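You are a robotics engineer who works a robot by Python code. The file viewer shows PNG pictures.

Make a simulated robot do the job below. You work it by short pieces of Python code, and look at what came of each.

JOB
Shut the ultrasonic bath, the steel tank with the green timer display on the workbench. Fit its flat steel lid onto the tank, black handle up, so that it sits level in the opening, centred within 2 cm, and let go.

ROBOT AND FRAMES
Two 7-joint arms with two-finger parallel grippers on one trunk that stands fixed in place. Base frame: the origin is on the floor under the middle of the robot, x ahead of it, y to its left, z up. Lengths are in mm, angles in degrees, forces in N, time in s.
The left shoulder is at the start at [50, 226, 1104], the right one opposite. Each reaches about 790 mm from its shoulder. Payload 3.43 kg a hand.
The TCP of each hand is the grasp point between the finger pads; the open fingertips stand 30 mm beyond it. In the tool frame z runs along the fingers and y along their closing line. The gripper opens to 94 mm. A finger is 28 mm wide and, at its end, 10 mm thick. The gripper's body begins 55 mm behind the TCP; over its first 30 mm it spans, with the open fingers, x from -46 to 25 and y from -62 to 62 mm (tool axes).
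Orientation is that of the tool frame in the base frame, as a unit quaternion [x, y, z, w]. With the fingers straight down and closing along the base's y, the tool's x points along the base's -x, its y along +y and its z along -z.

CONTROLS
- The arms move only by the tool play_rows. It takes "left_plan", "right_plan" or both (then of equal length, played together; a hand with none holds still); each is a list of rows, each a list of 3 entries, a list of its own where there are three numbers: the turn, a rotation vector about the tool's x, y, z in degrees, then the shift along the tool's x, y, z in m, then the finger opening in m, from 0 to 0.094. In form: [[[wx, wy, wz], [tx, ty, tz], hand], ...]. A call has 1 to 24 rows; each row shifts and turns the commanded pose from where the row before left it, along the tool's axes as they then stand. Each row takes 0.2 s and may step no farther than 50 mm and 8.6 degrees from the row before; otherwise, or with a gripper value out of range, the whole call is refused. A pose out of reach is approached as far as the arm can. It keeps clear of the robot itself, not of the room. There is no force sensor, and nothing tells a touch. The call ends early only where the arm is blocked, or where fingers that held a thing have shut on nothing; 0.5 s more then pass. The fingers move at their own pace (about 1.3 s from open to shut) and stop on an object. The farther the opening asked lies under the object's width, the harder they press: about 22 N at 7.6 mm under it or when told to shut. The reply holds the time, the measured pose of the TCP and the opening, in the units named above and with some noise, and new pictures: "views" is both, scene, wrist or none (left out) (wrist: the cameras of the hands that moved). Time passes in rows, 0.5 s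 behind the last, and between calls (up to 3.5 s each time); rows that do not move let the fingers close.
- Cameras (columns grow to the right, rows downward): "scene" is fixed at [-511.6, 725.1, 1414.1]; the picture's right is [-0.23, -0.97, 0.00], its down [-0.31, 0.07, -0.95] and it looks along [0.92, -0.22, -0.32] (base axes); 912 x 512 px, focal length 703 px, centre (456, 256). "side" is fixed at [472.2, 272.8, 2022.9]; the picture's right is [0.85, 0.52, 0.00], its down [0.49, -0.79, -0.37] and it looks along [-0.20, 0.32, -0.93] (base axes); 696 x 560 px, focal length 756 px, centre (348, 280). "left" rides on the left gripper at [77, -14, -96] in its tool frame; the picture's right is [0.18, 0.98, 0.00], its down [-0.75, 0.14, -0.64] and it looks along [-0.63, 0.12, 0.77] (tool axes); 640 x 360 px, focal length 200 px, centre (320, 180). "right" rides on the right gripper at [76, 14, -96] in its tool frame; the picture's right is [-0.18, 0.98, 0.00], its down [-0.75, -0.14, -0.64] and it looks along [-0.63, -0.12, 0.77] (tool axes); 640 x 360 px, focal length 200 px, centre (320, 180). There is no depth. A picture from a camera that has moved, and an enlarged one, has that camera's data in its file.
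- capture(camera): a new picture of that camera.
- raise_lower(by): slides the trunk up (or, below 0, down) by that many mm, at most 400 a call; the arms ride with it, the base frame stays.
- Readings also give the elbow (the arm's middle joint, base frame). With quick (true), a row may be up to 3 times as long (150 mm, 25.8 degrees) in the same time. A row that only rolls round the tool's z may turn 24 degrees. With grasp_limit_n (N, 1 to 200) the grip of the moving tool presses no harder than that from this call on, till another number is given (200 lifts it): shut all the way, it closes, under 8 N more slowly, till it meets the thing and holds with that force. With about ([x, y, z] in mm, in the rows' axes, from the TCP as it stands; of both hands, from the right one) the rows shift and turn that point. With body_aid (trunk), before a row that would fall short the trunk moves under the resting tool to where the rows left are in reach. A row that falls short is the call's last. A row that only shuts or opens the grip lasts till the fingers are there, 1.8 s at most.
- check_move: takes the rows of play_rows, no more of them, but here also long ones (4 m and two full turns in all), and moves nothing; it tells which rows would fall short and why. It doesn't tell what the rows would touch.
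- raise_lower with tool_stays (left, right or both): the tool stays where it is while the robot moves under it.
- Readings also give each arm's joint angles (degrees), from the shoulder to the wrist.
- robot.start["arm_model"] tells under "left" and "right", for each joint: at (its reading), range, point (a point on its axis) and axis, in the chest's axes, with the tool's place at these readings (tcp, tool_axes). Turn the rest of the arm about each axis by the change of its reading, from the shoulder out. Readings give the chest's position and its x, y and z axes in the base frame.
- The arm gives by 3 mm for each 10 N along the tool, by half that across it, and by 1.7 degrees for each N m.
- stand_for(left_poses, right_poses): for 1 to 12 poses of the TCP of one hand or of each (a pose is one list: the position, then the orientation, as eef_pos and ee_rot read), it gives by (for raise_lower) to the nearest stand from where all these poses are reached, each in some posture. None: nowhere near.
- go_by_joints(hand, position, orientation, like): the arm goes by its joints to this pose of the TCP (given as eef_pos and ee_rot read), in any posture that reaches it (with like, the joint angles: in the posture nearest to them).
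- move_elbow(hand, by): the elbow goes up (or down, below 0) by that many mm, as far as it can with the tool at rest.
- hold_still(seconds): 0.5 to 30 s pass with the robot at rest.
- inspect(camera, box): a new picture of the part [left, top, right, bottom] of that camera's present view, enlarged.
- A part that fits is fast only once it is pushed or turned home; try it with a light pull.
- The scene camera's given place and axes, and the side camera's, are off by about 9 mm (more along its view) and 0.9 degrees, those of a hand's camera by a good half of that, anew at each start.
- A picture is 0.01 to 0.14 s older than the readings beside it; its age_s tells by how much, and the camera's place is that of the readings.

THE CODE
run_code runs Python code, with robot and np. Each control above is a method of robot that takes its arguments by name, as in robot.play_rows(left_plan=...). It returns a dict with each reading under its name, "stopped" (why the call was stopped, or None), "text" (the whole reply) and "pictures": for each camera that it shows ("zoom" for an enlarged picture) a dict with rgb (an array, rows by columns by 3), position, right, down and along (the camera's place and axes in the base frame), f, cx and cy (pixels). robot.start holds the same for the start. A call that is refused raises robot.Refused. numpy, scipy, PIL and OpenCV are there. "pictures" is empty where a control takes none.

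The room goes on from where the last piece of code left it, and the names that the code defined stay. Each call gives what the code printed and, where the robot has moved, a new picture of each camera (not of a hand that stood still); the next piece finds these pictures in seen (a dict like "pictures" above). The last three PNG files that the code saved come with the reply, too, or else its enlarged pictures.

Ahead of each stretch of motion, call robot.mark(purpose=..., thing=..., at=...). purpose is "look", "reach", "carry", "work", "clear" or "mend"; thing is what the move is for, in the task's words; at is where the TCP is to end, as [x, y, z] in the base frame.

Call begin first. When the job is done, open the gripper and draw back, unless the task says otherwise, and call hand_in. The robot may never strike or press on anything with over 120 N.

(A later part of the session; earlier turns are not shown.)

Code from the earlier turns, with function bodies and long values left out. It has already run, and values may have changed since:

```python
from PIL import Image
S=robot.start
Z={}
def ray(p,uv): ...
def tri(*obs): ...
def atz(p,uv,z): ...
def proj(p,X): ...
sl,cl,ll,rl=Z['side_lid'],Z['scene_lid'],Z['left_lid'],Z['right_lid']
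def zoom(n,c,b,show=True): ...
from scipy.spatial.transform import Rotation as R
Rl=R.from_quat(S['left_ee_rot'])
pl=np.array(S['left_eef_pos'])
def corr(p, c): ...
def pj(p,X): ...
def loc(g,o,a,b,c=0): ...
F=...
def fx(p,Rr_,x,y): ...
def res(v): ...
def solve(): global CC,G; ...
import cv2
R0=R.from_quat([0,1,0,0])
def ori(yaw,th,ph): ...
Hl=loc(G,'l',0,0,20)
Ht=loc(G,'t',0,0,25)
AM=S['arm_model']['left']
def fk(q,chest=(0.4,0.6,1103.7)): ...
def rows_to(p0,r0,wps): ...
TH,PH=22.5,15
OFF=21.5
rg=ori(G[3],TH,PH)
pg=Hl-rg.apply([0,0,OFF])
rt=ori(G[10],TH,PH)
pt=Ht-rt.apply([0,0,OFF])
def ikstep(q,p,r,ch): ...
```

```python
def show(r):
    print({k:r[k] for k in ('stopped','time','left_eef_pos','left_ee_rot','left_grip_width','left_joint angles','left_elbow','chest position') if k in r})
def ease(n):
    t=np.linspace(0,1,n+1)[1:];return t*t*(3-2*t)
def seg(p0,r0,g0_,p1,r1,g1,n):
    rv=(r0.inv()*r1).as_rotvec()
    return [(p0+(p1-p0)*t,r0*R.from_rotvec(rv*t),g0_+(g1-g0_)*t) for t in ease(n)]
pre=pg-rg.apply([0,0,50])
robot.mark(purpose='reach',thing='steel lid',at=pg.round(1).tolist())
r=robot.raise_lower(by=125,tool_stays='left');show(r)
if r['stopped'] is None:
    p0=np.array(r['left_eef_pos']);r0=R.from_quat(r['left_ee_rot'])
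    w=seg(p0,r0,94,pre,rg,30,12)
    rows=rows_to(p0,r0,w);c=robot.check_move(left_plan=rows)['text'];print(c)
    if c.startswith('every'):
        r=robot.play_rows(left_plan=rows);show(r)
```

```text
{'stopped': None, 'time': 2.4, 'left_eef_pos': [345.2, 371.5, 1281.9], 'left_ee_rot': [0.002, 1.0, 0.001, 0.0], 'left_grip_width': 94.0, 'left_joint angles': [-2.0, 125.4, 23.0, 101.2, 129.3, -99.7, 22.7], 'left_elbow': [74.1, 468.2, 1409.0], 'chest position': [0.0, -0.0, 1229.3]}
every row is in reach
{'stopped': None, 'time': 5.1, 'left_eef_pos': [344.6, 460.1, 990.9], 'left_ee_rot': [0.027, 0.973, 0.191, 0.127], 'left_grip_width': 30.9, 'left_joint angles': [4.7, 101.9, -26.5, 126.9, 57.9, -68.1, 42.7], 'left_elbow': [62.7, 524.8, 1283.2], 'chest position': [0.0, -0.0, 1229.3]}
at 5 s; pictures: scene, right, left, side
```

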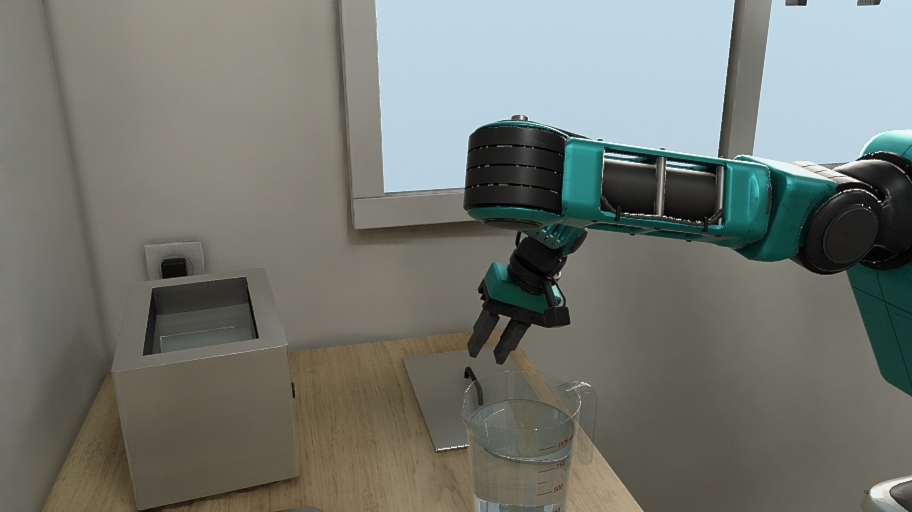

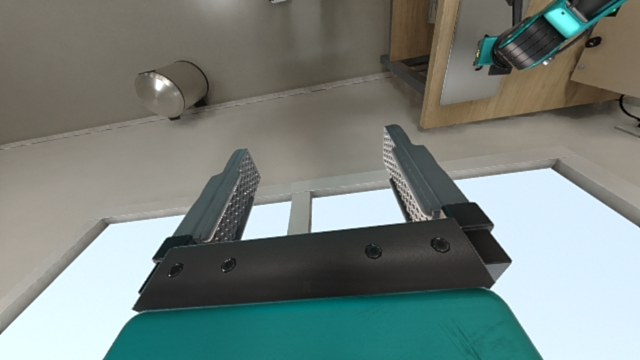

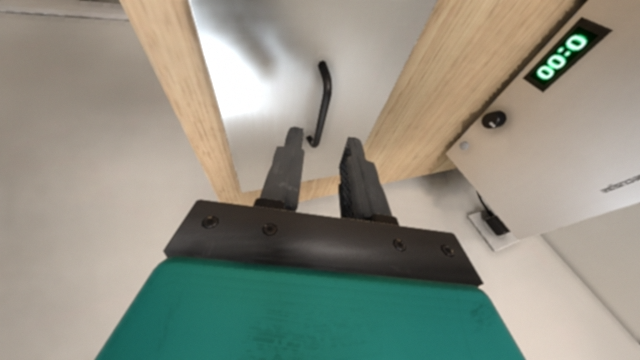

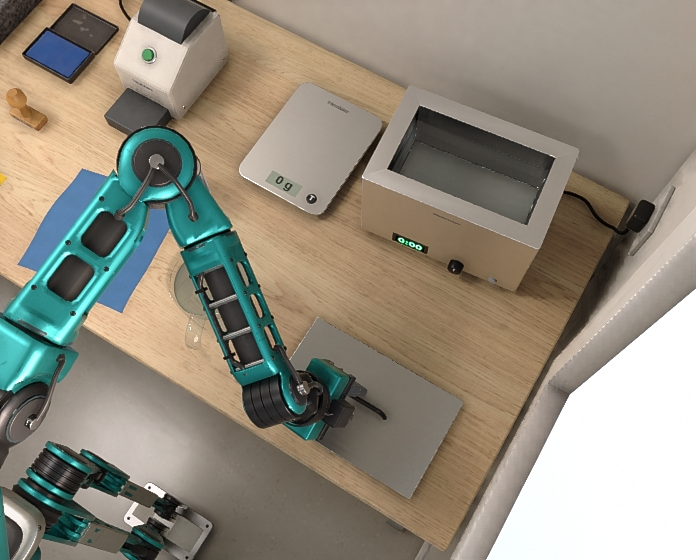

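```python
p1=np.array(r['left_eef_pos']);r1=R.from_quat(r['left_ee_rot']);w1=r['left_grip_width']
print(pre,p1,np.degrees((rg.inv()*r1).as_rotvec()))
def overlay(n,c,pts,lines=()):
    p=corr(Z[n],CC[c]);im=Z[n]['rgb'].copy()
    for X in pts:
        uv=pj(p,X);cv2.circle(im,(int(round(uv[0])),int(round(uv[1]))),2,(255,0,0),-1);print(n,np.round(X,1),uv.round(1))
    for a,b in lines:
        cv2.line(im,tuple(int(round(x)) for x in pj(p,a)),tuple(int(round(x)) for x in pj(p,b)),(0,255,0),1)
    Image.fromarray(im).save(n+'.png')
tips=[p1+r1.apply([sx*14,sy*w1/2,30]) for sx in (1,-1) for sy in (1,-1)]
bar=[(loc(G,'l',-28,0,20),loc(G,'l',28,0,20))]
zoom('l2','left',[200,50,440,200],False);overlay('l2','left',tips+[F[k](G) for k in ('Hf','Hn','B')],bar)
zoom('s2','scene',[430,320,550,410],False);overlay('s2','scene',tips+[F[k](G) for k in ('Hf','Hn')],bar)
zoom('l2b','left',[270,55,370,165])
```

```text
[342.48389805 459.25273702 989.74336658] [344.6 460.1 990.9] [ 0.24868108  0.17723979 -0.06902894]
l2 479.5 320.0 312.0
l2 [338.9 486.8 966.6] [383. 201.]
l2 [338.7 458.2 954.9] [280.4 182.9]
l2 [365.9 483.9 973.2] [360.7 275.9]
l2 [365.8 455.3 961.5] [269.1 261.6]
l2 [400.7 485.4 905.9] [292.2 210.2]
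l2 [321.5 485.8 905.9] [323.6  34.5]
l2 [490.2 402.2 905.9] [130.8 343.8]
s2 4001.3 262.6 -364.1
s2 [338.9 486.8 966.6] [379.3 225. ]
s2 [338.7 458.2 954.9] [492.  254.5]
s2 [365.9 483.9 973.2] [361.7 151.3]
s2 [365.8 455.3 961.5] [472.  180.9]
s2 [400.7 485.4 905.9] [322.4 327.8]
s2 [321.5 485.8 905.9] [402.  480.3]
l2b 653.9 320.0 409.1
at 5 s; pictures: l2.png, s2.png, l2b.png
```

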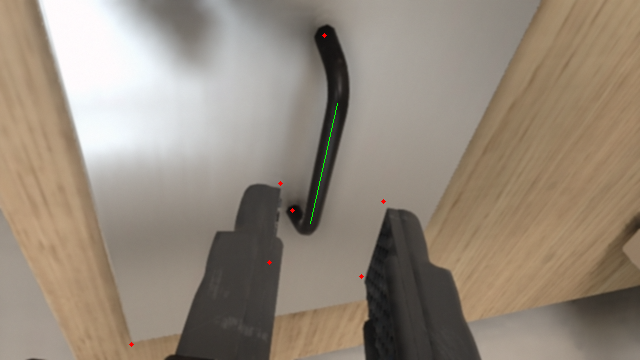

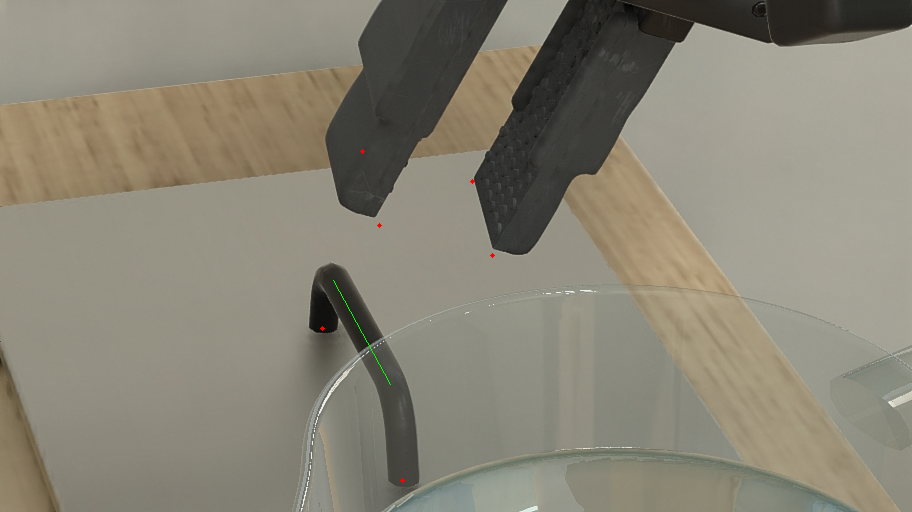

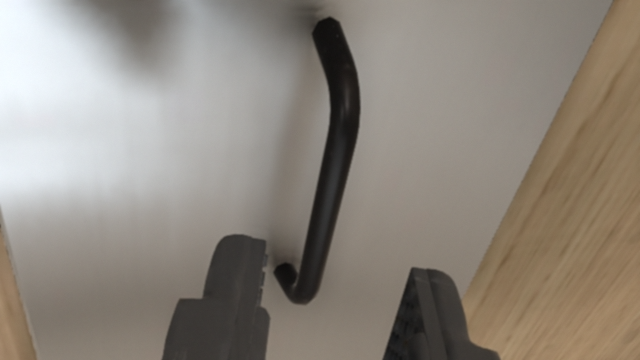

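```python
w=seg(p1,r1,30,pg,rg,18,6)
w=[(a,b,g) for (a,b,_),g in zip(w,[24,18,18,18,18,18])]
r=robot.play_rows(left_plan=rows_to(p1,r1,w));show(r)
def now(r): return np.array(r['left_eef_pos']),R.from_quat(r['left_ee_rot']),r['left_grip_width']
p2,r2,w2=now(r)
tips=[p2+r2.apply([sx*14,sy*w2/2,30]) for sx in (1,-1) for sy in (1,-1)]
zoom('l3','left',[230,60,410,200],False);overlay('l3','left',tips,bar)
zoom('s3','scene',[430,335,530,420],False);overlay('s3','scene',tips,bar)
```

```text
{'stopped': None, 'time': 6.5, 'left_eef_pos': [352.9, 476.7, 944.6], 'left_ee_rot': [0.026, 0.972, 0.195, 0.127], 'left_grip_width': 18.0, 'left_joint angles': [1.2, 93.3, -27.2, 120.3, 49.9, -67.5, 40.4], 'left_elbow': [65.9, 529.7, 1236.1], 'chest position': [0.0, -0.0, 1229.3]}
l3 513.8 320.0 308.6
l3 [347.1 497.6 918. ] [365.9 187.6]
l3 [347.1 481.  911.1] [300.7 176.2]
l3 [374.2 494.8 924.6] [344.  269.7]
l3 [374.1 478.2 917.7] [286.  260.7]
s3 4236.7 311.4 -475.9
s3 [347.1 497.6 918. ] [381.2 324.4]
s3 [347.1 481.  911.1] [449.6 341.7]
s3 [374.2 494.8 924.6] [364.1 243.9]
s3 [374.1 478.2 917.7] [431.1 261.2]
at 7 s; pictures: scene, left, side, l3.png, s3.png
```

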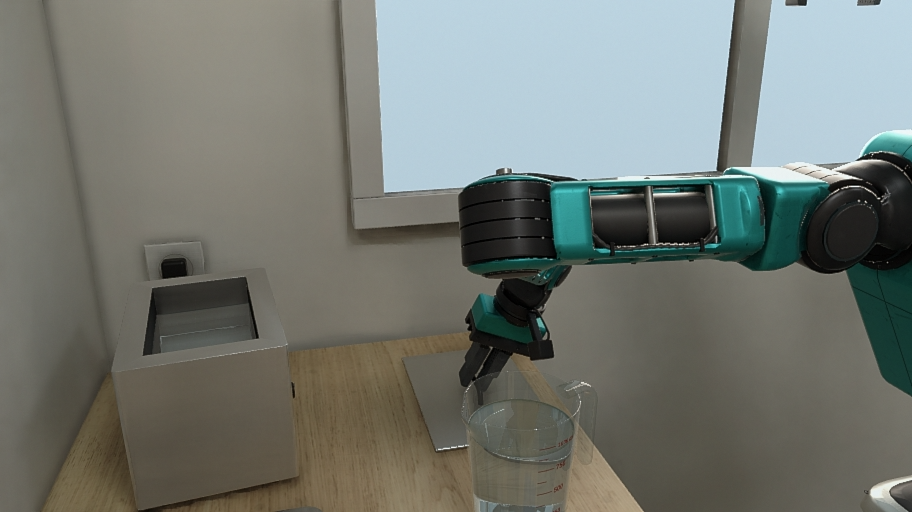

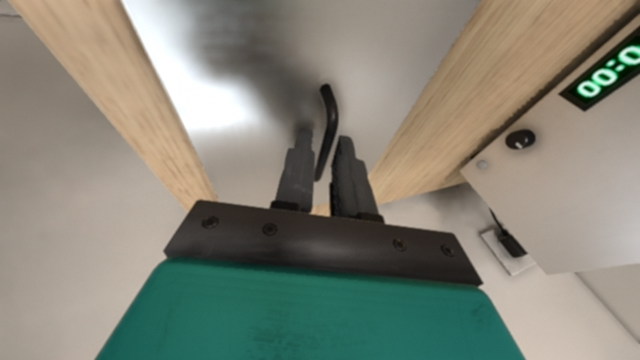

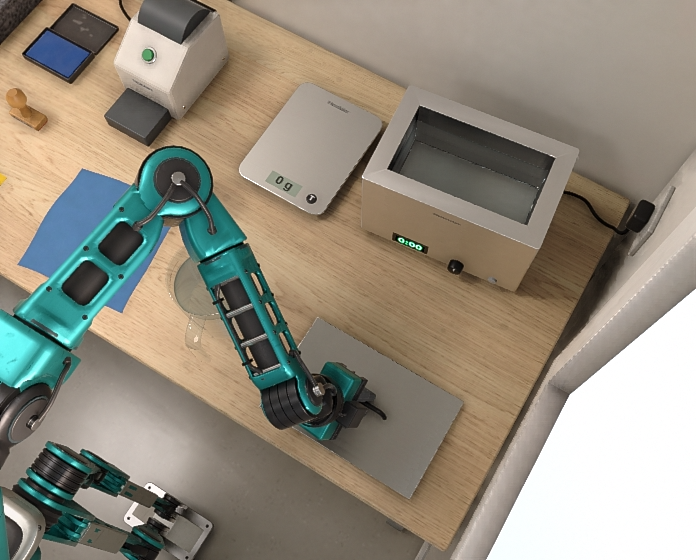

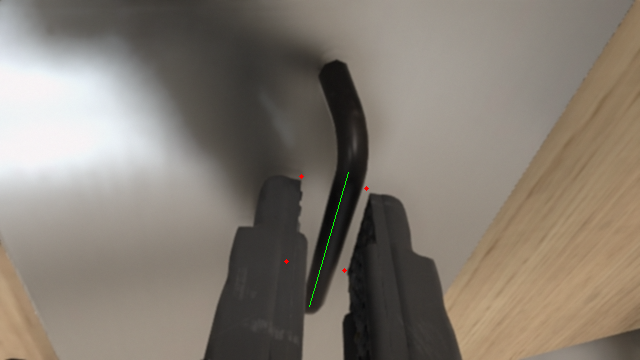

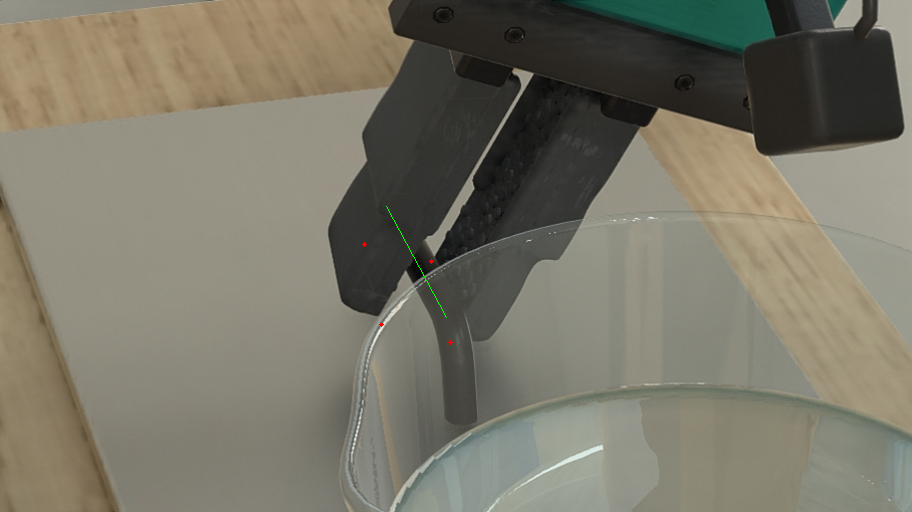

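```python
pg2=pg+[0,0.6,-1.5]
r=robot.play_rows(left_plan=rows_to(p2,r2,[(pg2,r2,18),(pg2,r2,0)]));show(r)
p3,r3,w3=now(r)
lidl=[(F[a](G),F[b](G)) for a,b in ('AB','BD','DC','CA')]
zoom('l4','left',[230,60,410,200],False);overlay('l4','left',[],bar)
zoom('s4','scene',[385,335,565,465],False);overlay('s4','scene',[],lidl)
```

```text
{'stopped': None, 'time': 7.4, 'left_eef_pos': [355.6, 478.9, 943.3], 'left_ee_rot': [0.025, 0.972, 0.195, 0.13], 'left_grip_width': 7.4, 'left_joint angles': [1.2, 93.1, -27.2, 119.7, 49.7, -66.9, 40.3], 'left_elbow': [65.0, 530.4, 1236.9], 'chest position': [0.0, -0.0, 1229.3]}
l4 513.8 320.0 308.6
s4 2770.1 381.2 -311.1
at 7 s; pictures: scene, left, side, l4.png, s4.png
```

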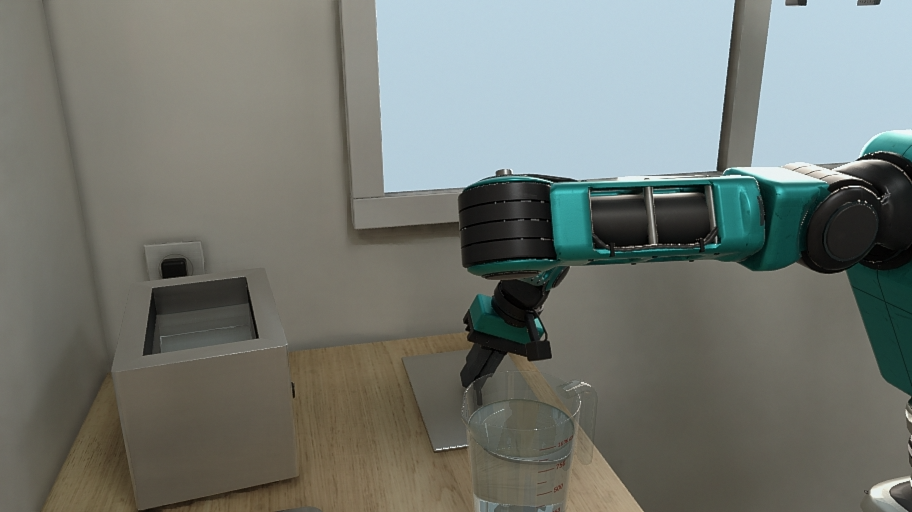

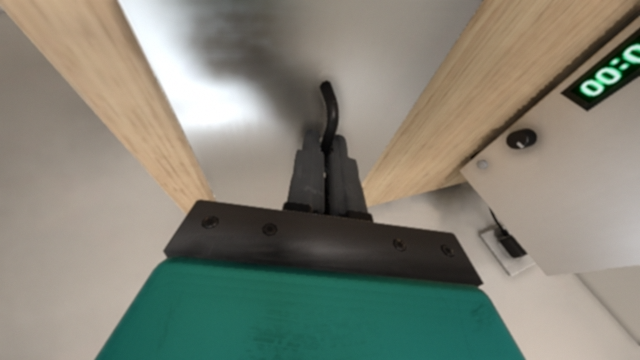

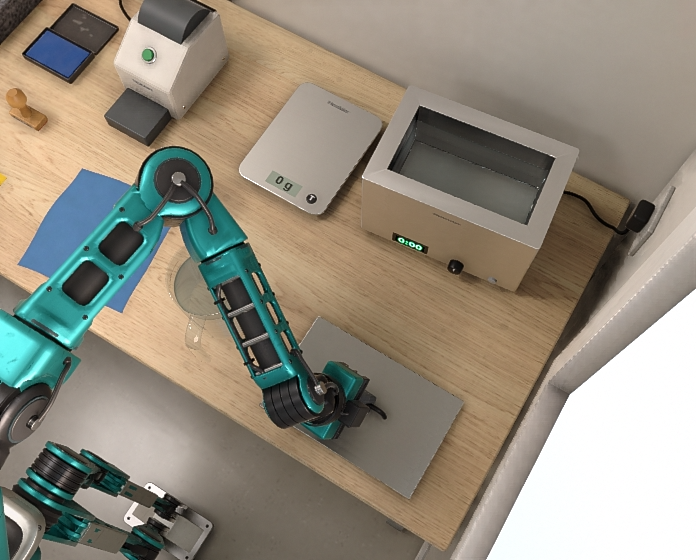

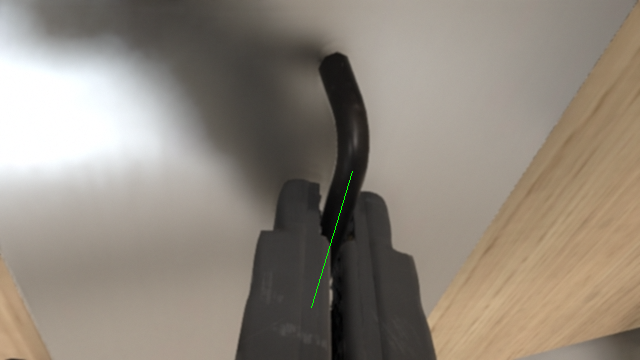

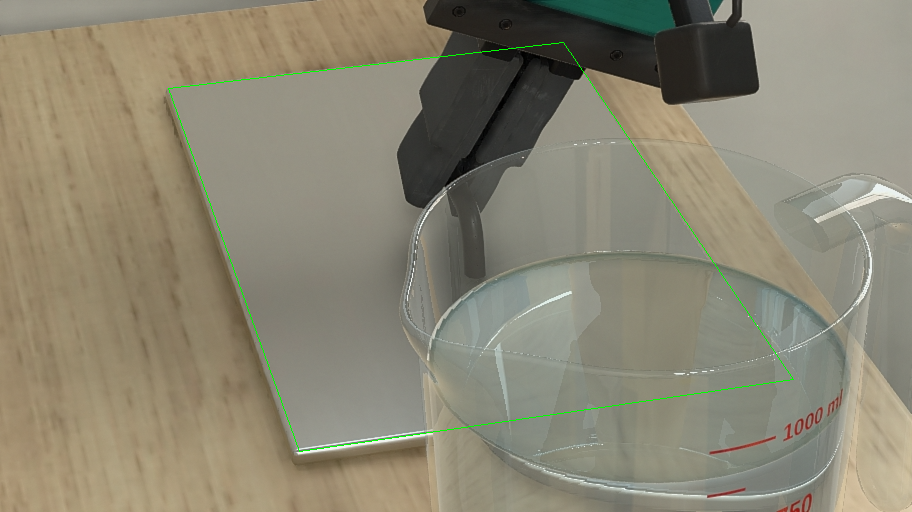

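```python
robot.mark(purpose='carry',thing='steel lid',at=pt.round(1).tolist())
r=robot.play_rows(left_plan=rows_to(p3,r3,seg(p3,r3,0,p3+[0,0,45],r3,0,5)));show(r)
p4,r4,w4=now(r)
def held(X,p,rr): return p+(rr*r3.inv()).apply(X+[0,1.4,0]-p3)
L=[(held(a,p4,r4),held(b,p4,r4)) for a,b in lidl]
zoom('l5','left',[230,60,410,200])
zoom('s5','scene',[385,310,565,450],False);overlay('s5','scene',[],L)
zoom('d5','side',[280,300,490,510],False);overlay('d5','side',[],L)
```

```text
{'stopped': None, 'time': 8.9, 'left_eef_pos': [357.2, 477.5, 988.6], 'left_ee_rot': [0.025, 0.972, 0.194, 0.13], 'left_grip_width': 6.9, 'left_joint angles': [4.5, 100.7, -26.1, 122.6, 58.0, -66.7, 39.2], 'left_elbow': [65.2, 524.9, 1278.2], 'chest position': [0.1, 0.1, 1229.3]}
l5 513.8 320.0 308.6
s5 2572.3 386.5 -197.5
d5 2015.0 249.3 -53.3
at 9 s; pictures: scene, left, side, l5.png, s5.png, d5.png
```

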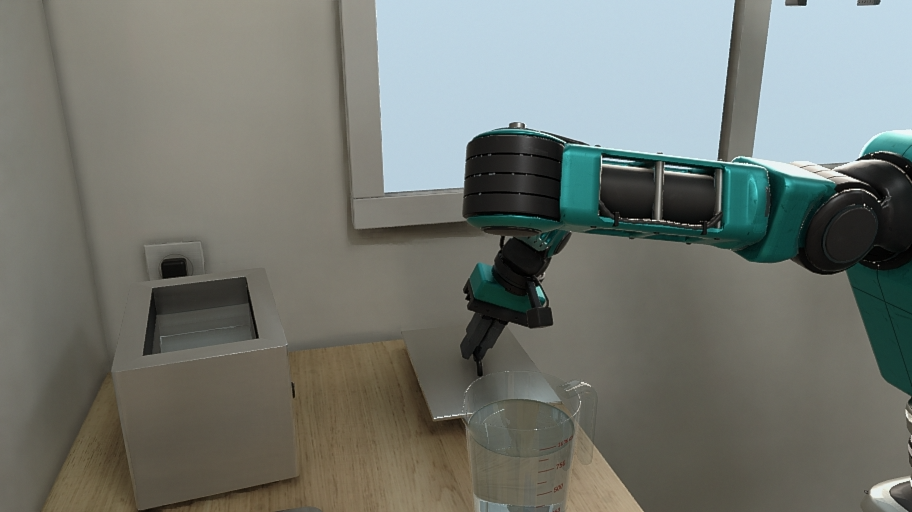

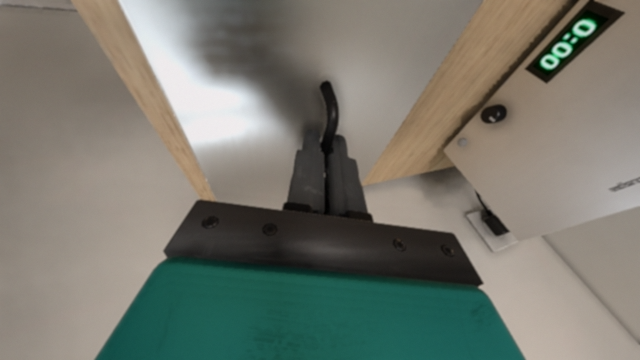

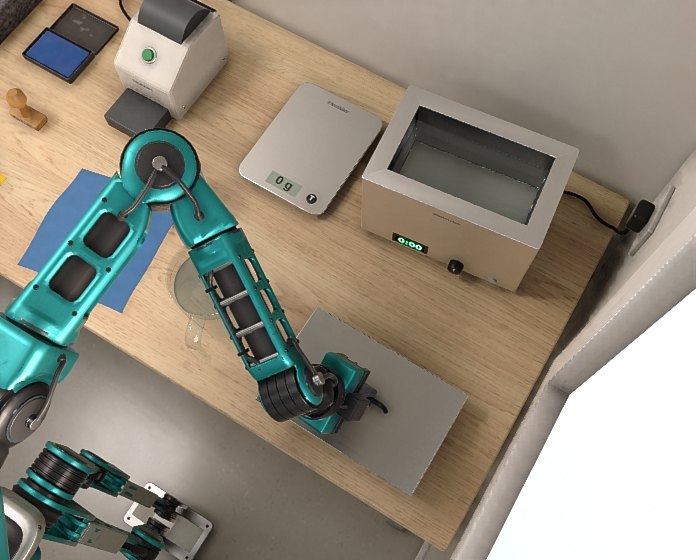

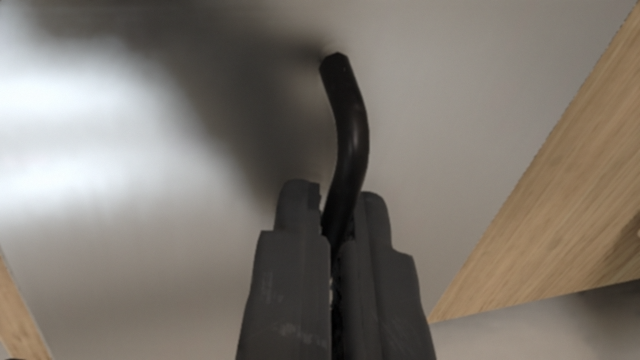

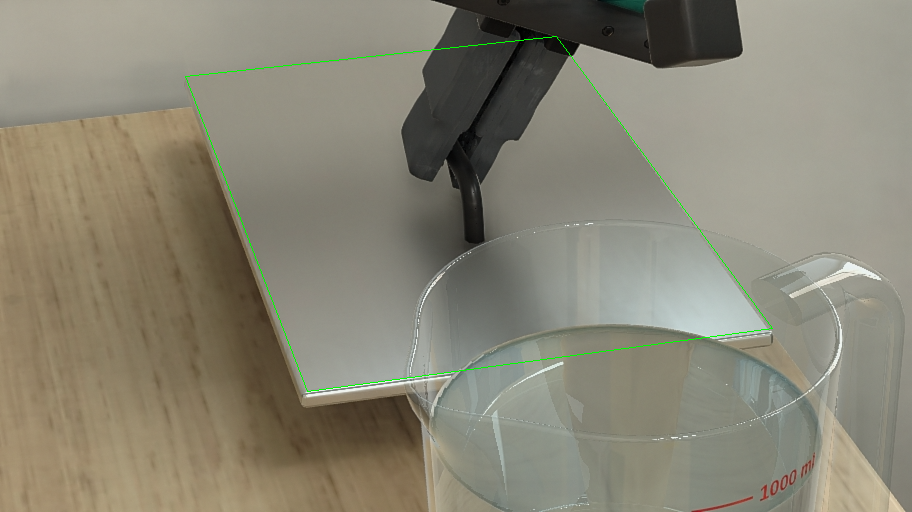

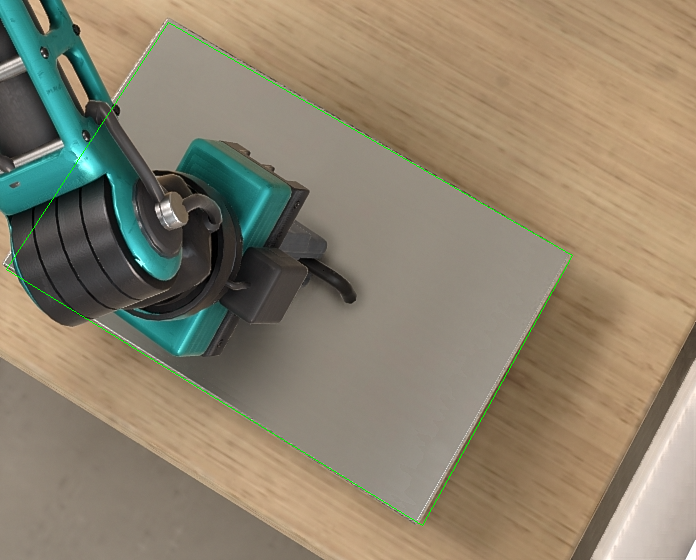

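```python
dR=R.from_euler('z',G[10]-G[3],degrees=True)
rt=dR*r3
pt=loc(G,'t',0,0,6)+dR.apply(p3-(loc(G,'l',0,0,0)+[0,1.4,0]))
hov=pt+[0,0,20]
B=[p4,p4+[0,0,215],hov+[12,-230,40],hov]
def bez(t): return (1-t)**3*B[0]+3*t*(1-t)**2*B[1]+3*t*t*(1-t)*B[2]+t**3*B[3]
ts=np.linspace(0,1,400);pp=np.array([bez(t) for t in ts]);sl_=np.r_[0,np.cumsum(np.linalg.norm(np.diff(pp,axis=0),axis=1))]
rv=(r4.inv()*rt).as_rotvec()
w=[(bez(np.interp(e*sl_[-1],sl_,ts)),r4*R.from_rotvec(rv*e),0) for e in ease(18)]
ok=True
for p,rr,_ in w:
    cs=np.array([held(F[k](G),p,rr) for k in 'ABCD'])
    front=max(R.from_euler('z',-G[10],degrees=True).apply(cs-G[7:10])[:,1])+G[12]
    clr=cs[:,2].min()-6-G[9];print(p.round(),round(front),round(clr))
    if front>-25 and clr<18: ok=False
rows=rows_to(p4,r4,w);c=robot.check_move(left_plan=rows+rows_to(hov,rt,[(pt,rt,0)]))['text'];print(pt,ok,c)
if ok and c.startswith('every'):
    robot.mark(purpose='carry',thing='steel lid',at=pt.round(1).tolist())
    r=robot.play_rows(left_plan=rows);show(r)
```

```text
[357. 478. 993.] -166 -130
[ 357.  478. 1005.] -166 -118
[ 357.  479. 1024.] -166 -99
[ 357.  481. 1048.] -164 -74
[ 356.  487. 1077.] -159 -45
[ 355.  499. 1108.] -148 -14
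[ 353.  521. 1137.] -127 15
[ 350.  554. 1157.] -95 35
[ 347.  592. 1166.] -58 44
[ 344.  631. 1168.] -20 46
[ 341.  669. 1166.] 17 44
[ 338.  705. 1162.] 53 40
[ 336.  738. 1157.] 85 35
[ 335.  767. 1153.] 113 30
[ 333.  792. 1148.] 137 26
[ 332.  810. 1145.] 155 23
[ 332.  822. 1143.] 166 21
[ 331.  826. 1142.] 170 20
[ 331.41279821  826.20545886 1122.43840957] True every row is in reach
{'stopped': None, 'time': 12.9, 'left_eef_pos': [331.8, 826.8, 1143.5], 'left_ee_rot': [-0.028, 0.971, 0.203, 0.119], 'left_grip_width': 6.9, 'left_joint angles': [-30.0, 106.3, 12.7, 34.3, 106.9, -65.0, -44.8], 'left_elbow': [109.9, 518.4, 1292.7], 'chest position': [0.2, 0.3, 1229.4]}
at 13 s; pictures: scene, left, side
```

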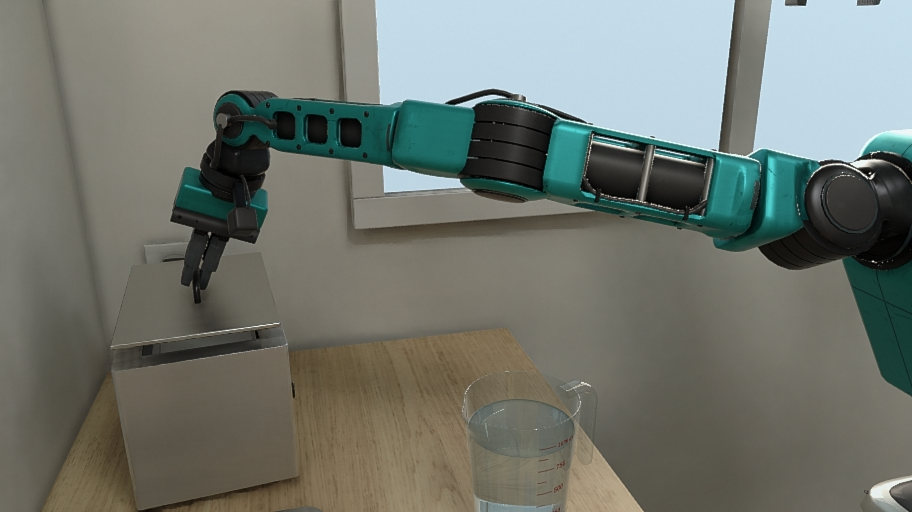

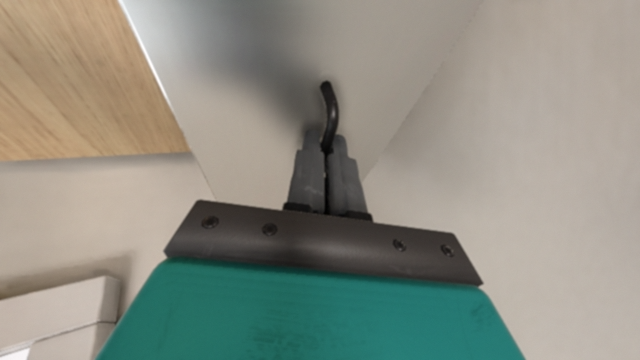

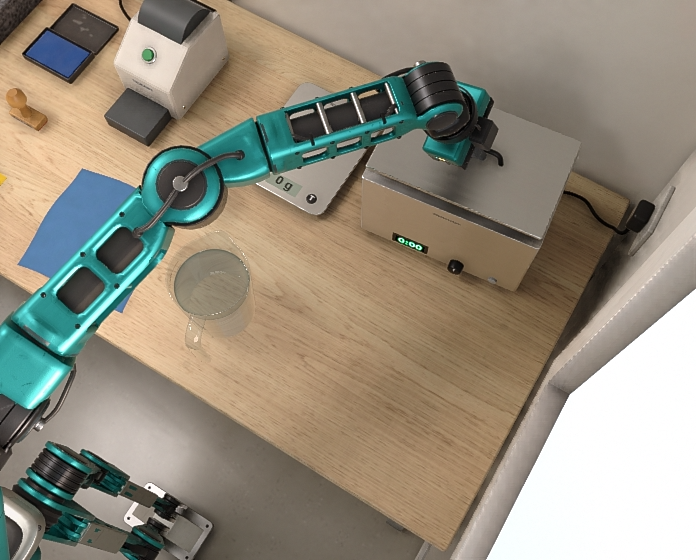

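```python
p5,r5,w5=now(r)
L=[(held(a,p5,r5),held(b,p5,r5)) for a,b in lidl]
zoom('s6','scene',[90,240,320,390],False);overlay('s6','scene',[held(F[k](G),p5,r5) for k in 'ABCD'])
zoom('d6','side',[340,70,600,300],False);overlay('d6','side',[held(F[k](G),p5,r5) for k in 'ABCD'])
```

```text
s6 2400.8 1312.7 54.6
s6 [ 456.4  931.5 1106.4] [203.7  85.1]
s6 [ 473.8  766.8 1105.9] [640.8  37.7]
s6 [ 199.   904.3 1106.4] [136.3 357.7]
s6 [ 216.3  739.6 1105.9] [711.3 277. ]
d6 1839.8 51.0 511.3
d6 [ 456.4  931.5 1106.4] [619.7 170.8]
d6 [ 473.8  766.8 1105.9] [523.4 406.2]
d6 [ 199.   904.3 1106.4] [209.6  16.3]
d6 [ 216.3  739.6 1105.9] [ 96.  234.5]
at 13 s; pictures: s6.png, d6.png
```

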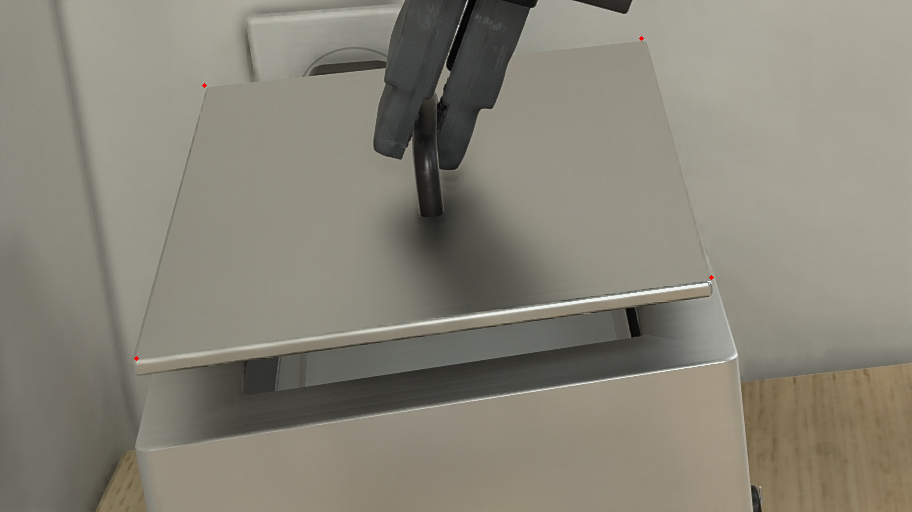

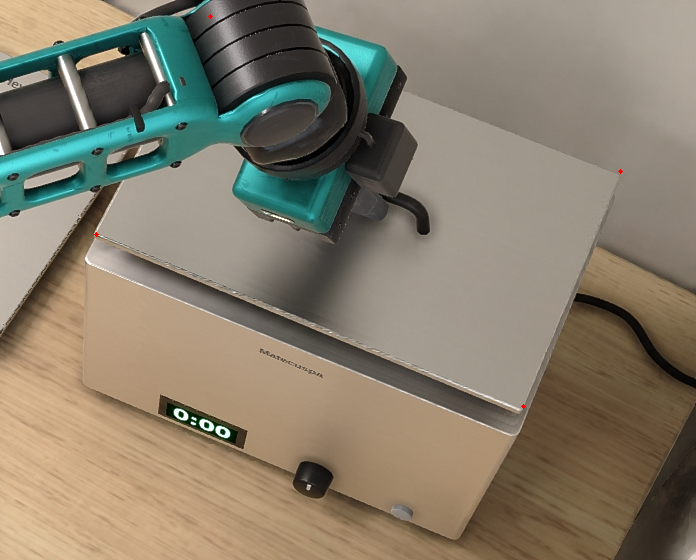

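```python
tgt=np.array([pt[0]+0.8,pt[1]+0.3,pt[2]])
r=robot.play_rows(left_plan=rows_to(p5,r5,seg(p5,r5,0,tgt,r5,0,5)));show(r)
p6,r6,w6=now(r)
goal=[loc(G,'t',a*G[4],b*G[5],6) for a in(1,-1) for b in (1,-1)]
zoom('s7','scene',[90,240,320,390],False);overlay('s7','scene',goal)
zoom('d7','side',[340,70,600,300],False);overlay('d7','side',goal)
```

```text
{'stopped': None, 'time': 14.1, 'left_eef_pos': [332.5, 826.1, 1123.2], 'left_ee_rot': [-0.028, 0.971, 0.203, 0.12], 'left_grip_width': 6.9, 'left_joint angles': [-30.8, 104.8, 12.5, 36.3, 106.2, -62.7, -43.4], 'left_elbow': [109.1, 518.8, 1289.9], 'chest position': [0.0, 0.1, 1229.5]}
s7 2400.8 1312.7 54.6
s7 [ 456.   930.8 1085.1] [213.9 136.4]
s7 [ 473.4  766.1 1085.1] [647.5  85.6]
s7 [ 198.6  903.6 1085.1] [150.5 423. ]
s7 [ 216.   738.9 1085.1] [719.5 337.3]
d7 1839.8 51.0 511.3
d7 [ 456.   930.8 1085.1] [608.5 190.8]
d7 [ 473.4  766.1 1085.1] [513.7 422.5]
d7 [ 198.6  903.6 1085.1] [205.9  38.3]
d7 [ 216.   738.9 1085.1] [ 94.3 253.3]
at 14 s; pictures: scene, left, side, s7.png, d7.png
```

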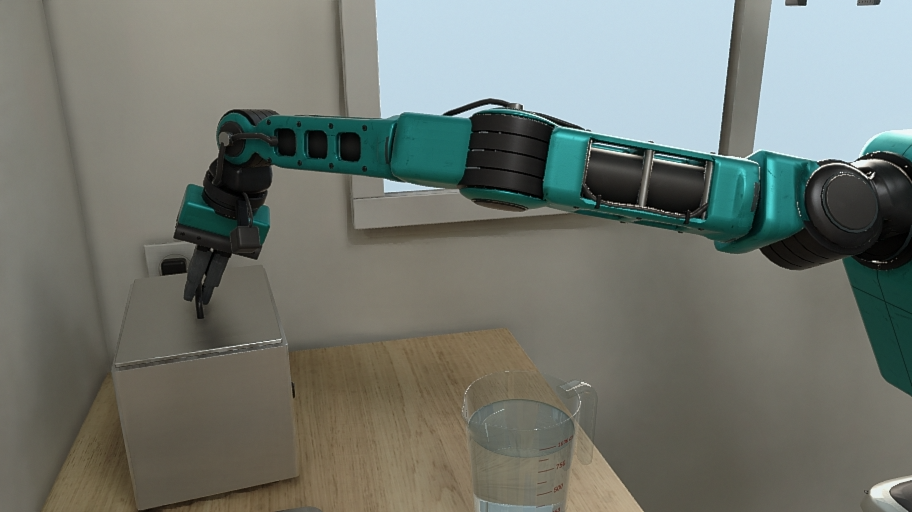

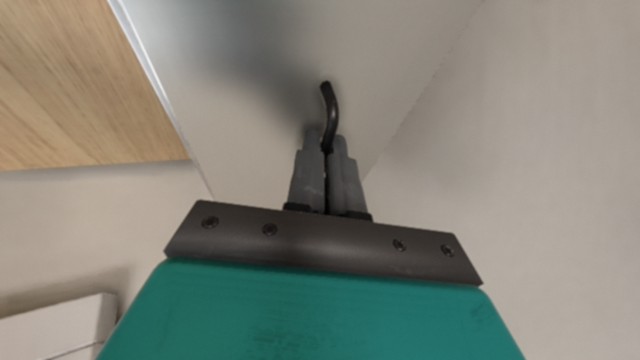

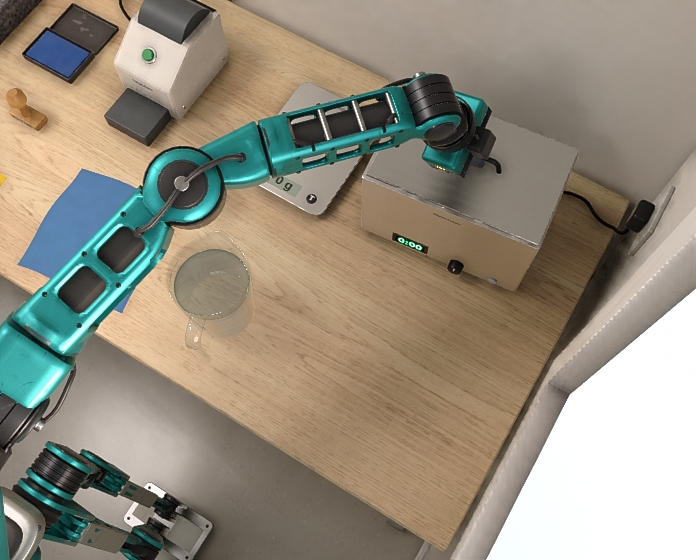

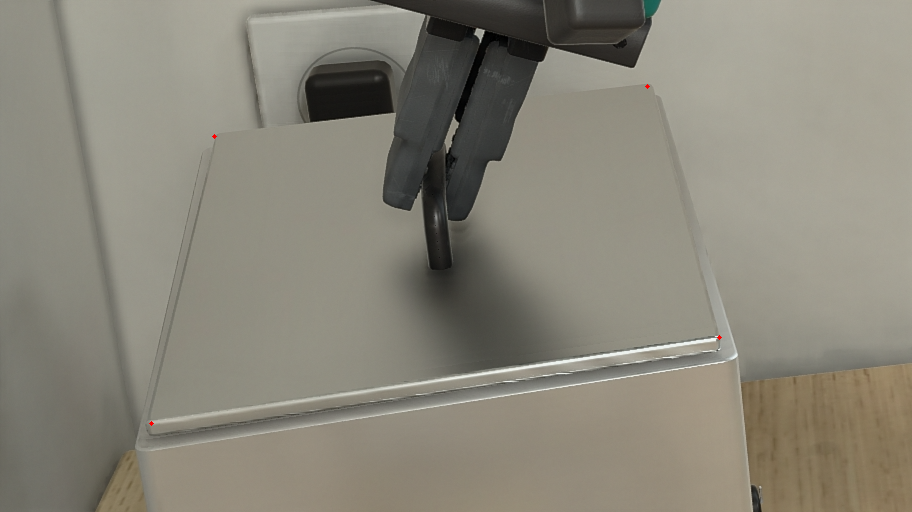

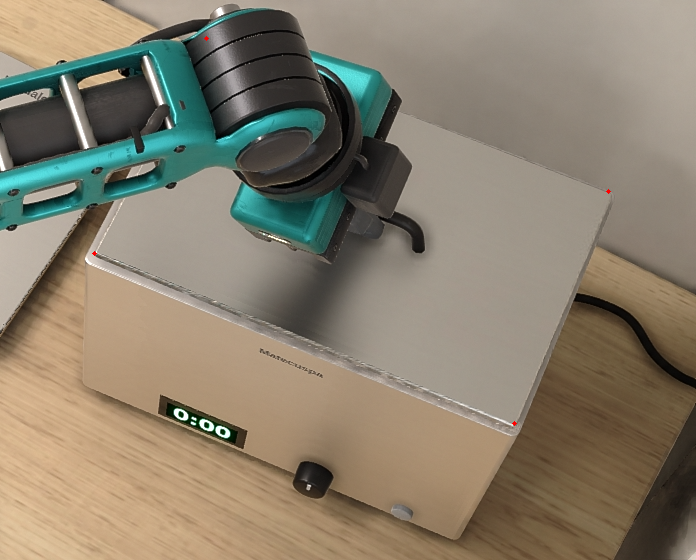

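```python
end=p6-r6.apply([0,0,130])+[0,-25,0]
w=[(p6,r6,17)]
for e,g in zip(ease(8),[17,17,20,40,60,80,94,94]):
    w.append((p6-r6.apply([0,0,130*e])+np.array([0,-25,0])*e*e,r6,g))
rows=rows_to(p6,r6,w);c=robot.check_move(left_plan=rows)['text'];print(c,end)
if c.startswith('every'):
    robot.mark(purpose='clear',thing='steel lid',at=end.round(1).tolist())
    r=robot.play_rows(left_plan=rows);show(r)
    zoom('s8','scene',[90,240,320,390],False);overlay('s8','scene',goal)
    zoom('d8','side',[340,70,600,300],False);overlay('d8','side',goal)
```

```text
every row is in reach [ 303.66054898  748.93706319 1238.73057642]
{'stopped': None, 'time': 16.5, 'left_eef_pos': [302.4, 749.9, 1237.6], 'left_ee_rot': [-0.029, 0.971, 0.204, 0.121], 'left_grip_width': 93.9, 'left_joint angles': [25.6, 108.9, -16.6, 64.9, 87.8, -82.4, -28.1], 'left_elbow': [26.1, 516.6, 1320.0], 'chest position': [0.7, 0.6, 1229.1]}
s8 2400.8 1312.7 54.6
s8 [ 456.   930.8 1085.1] [213.9 136.4]
s8 [ 473.4  766.1 1085.1] [647.5  85.6]
s8 [ 198.6  903.6 1085.1] [150.5 423. ]
s8 [ 216.   738.9 1085.1] [719.5 337.3]
d8 1839.8 51.0 511.3
d8 [ 456.   930.8 1085.1] [608.5 190.8]
d8 [ 473.4  766.1 1085.1] [513.7 422.5]
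d8 [ 198.6  903.6 1085.1] [205.9  38.3]
d8 [ 216.   738.9 1085.1] [ 94.3 253.3]
at 17 s; pictures: scene, left, side, s8.png, d8.png
```

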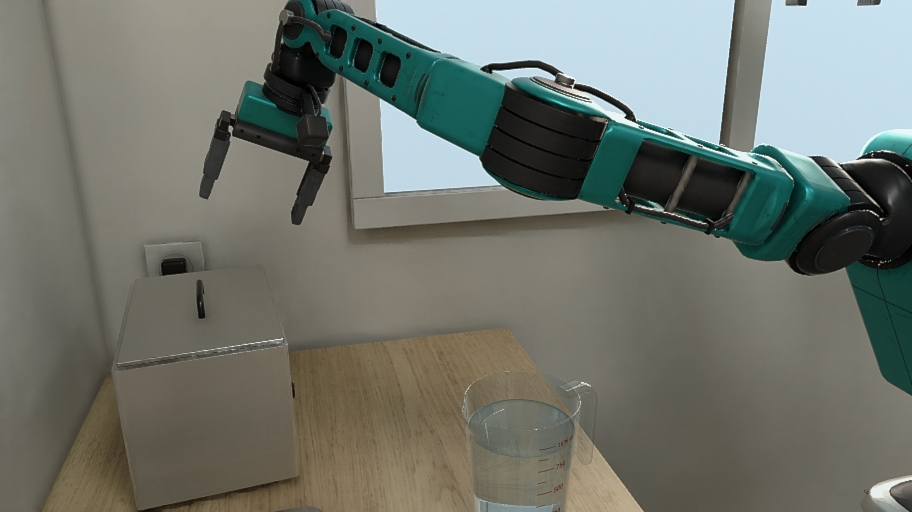

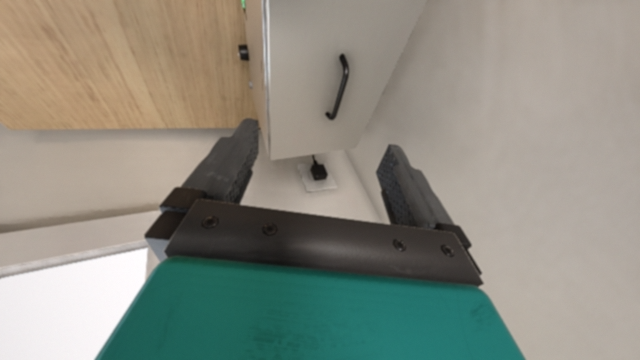

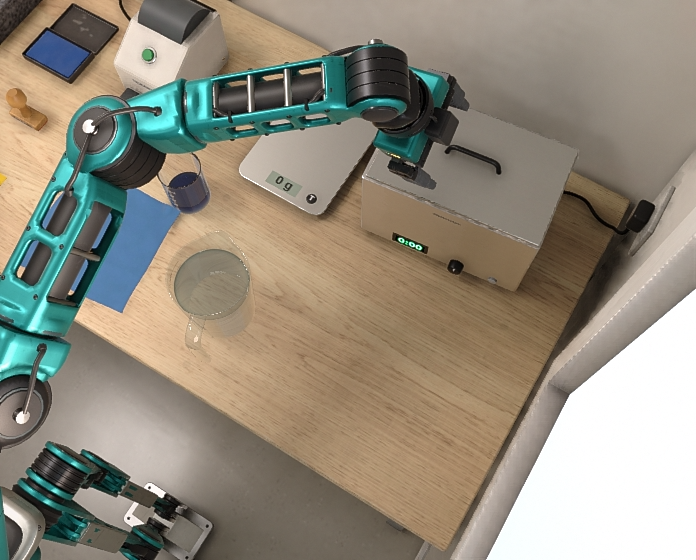

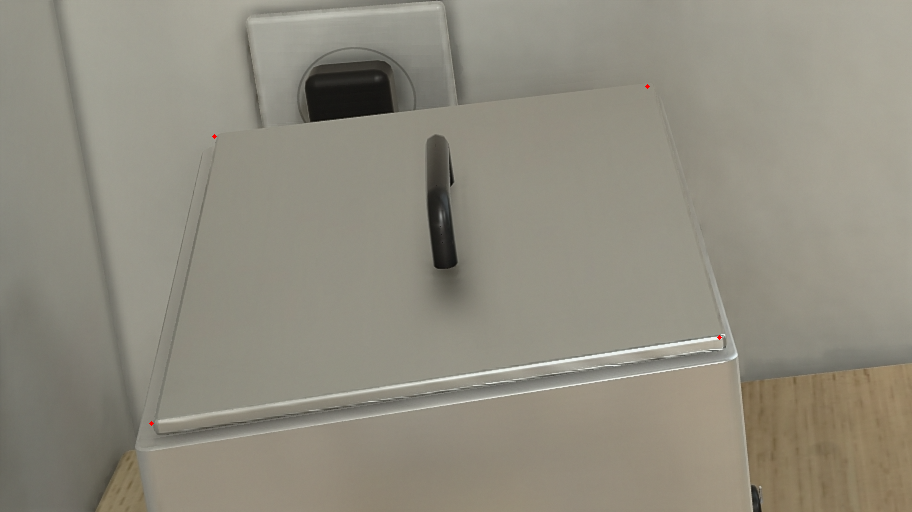

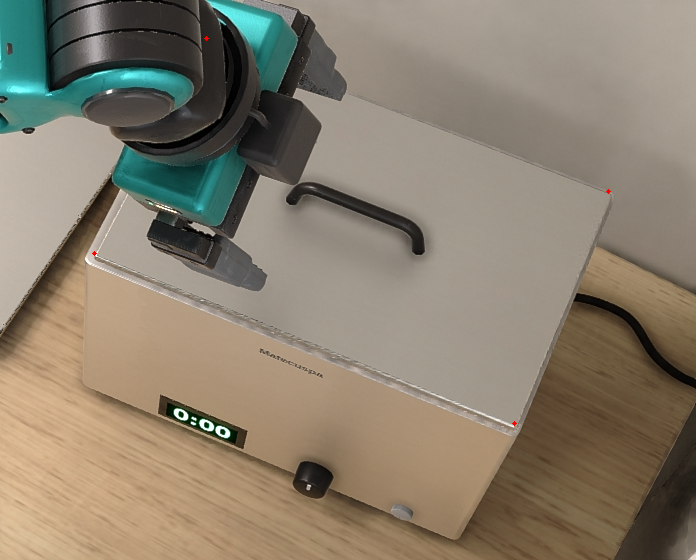

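```python
a=corr(Z['s8'],CC['scene']);b=corr(Z['d8'],CC['side'])
cs=[tri((a,u),(b,v))[0] for u,v in [((218,135),(608,193)),((651,84),(514,425)),((724,336),(95,256))]]
print(cs,'centre offset',((cs[0]+cs[2])/2-G[7:10]).round(1))
```

```text
[array([ 456.4,  929.3, 1085.3]), array([ 474.2,  764.7, 1085.4]), array([ 217.2,  737.6, 1084.8])] centre offset [ 0.8 -1.4  6. ]
at 17 s; pictures: none, as the robot has not moved
```

Request:
hand_in()

```text
Handed in.
```

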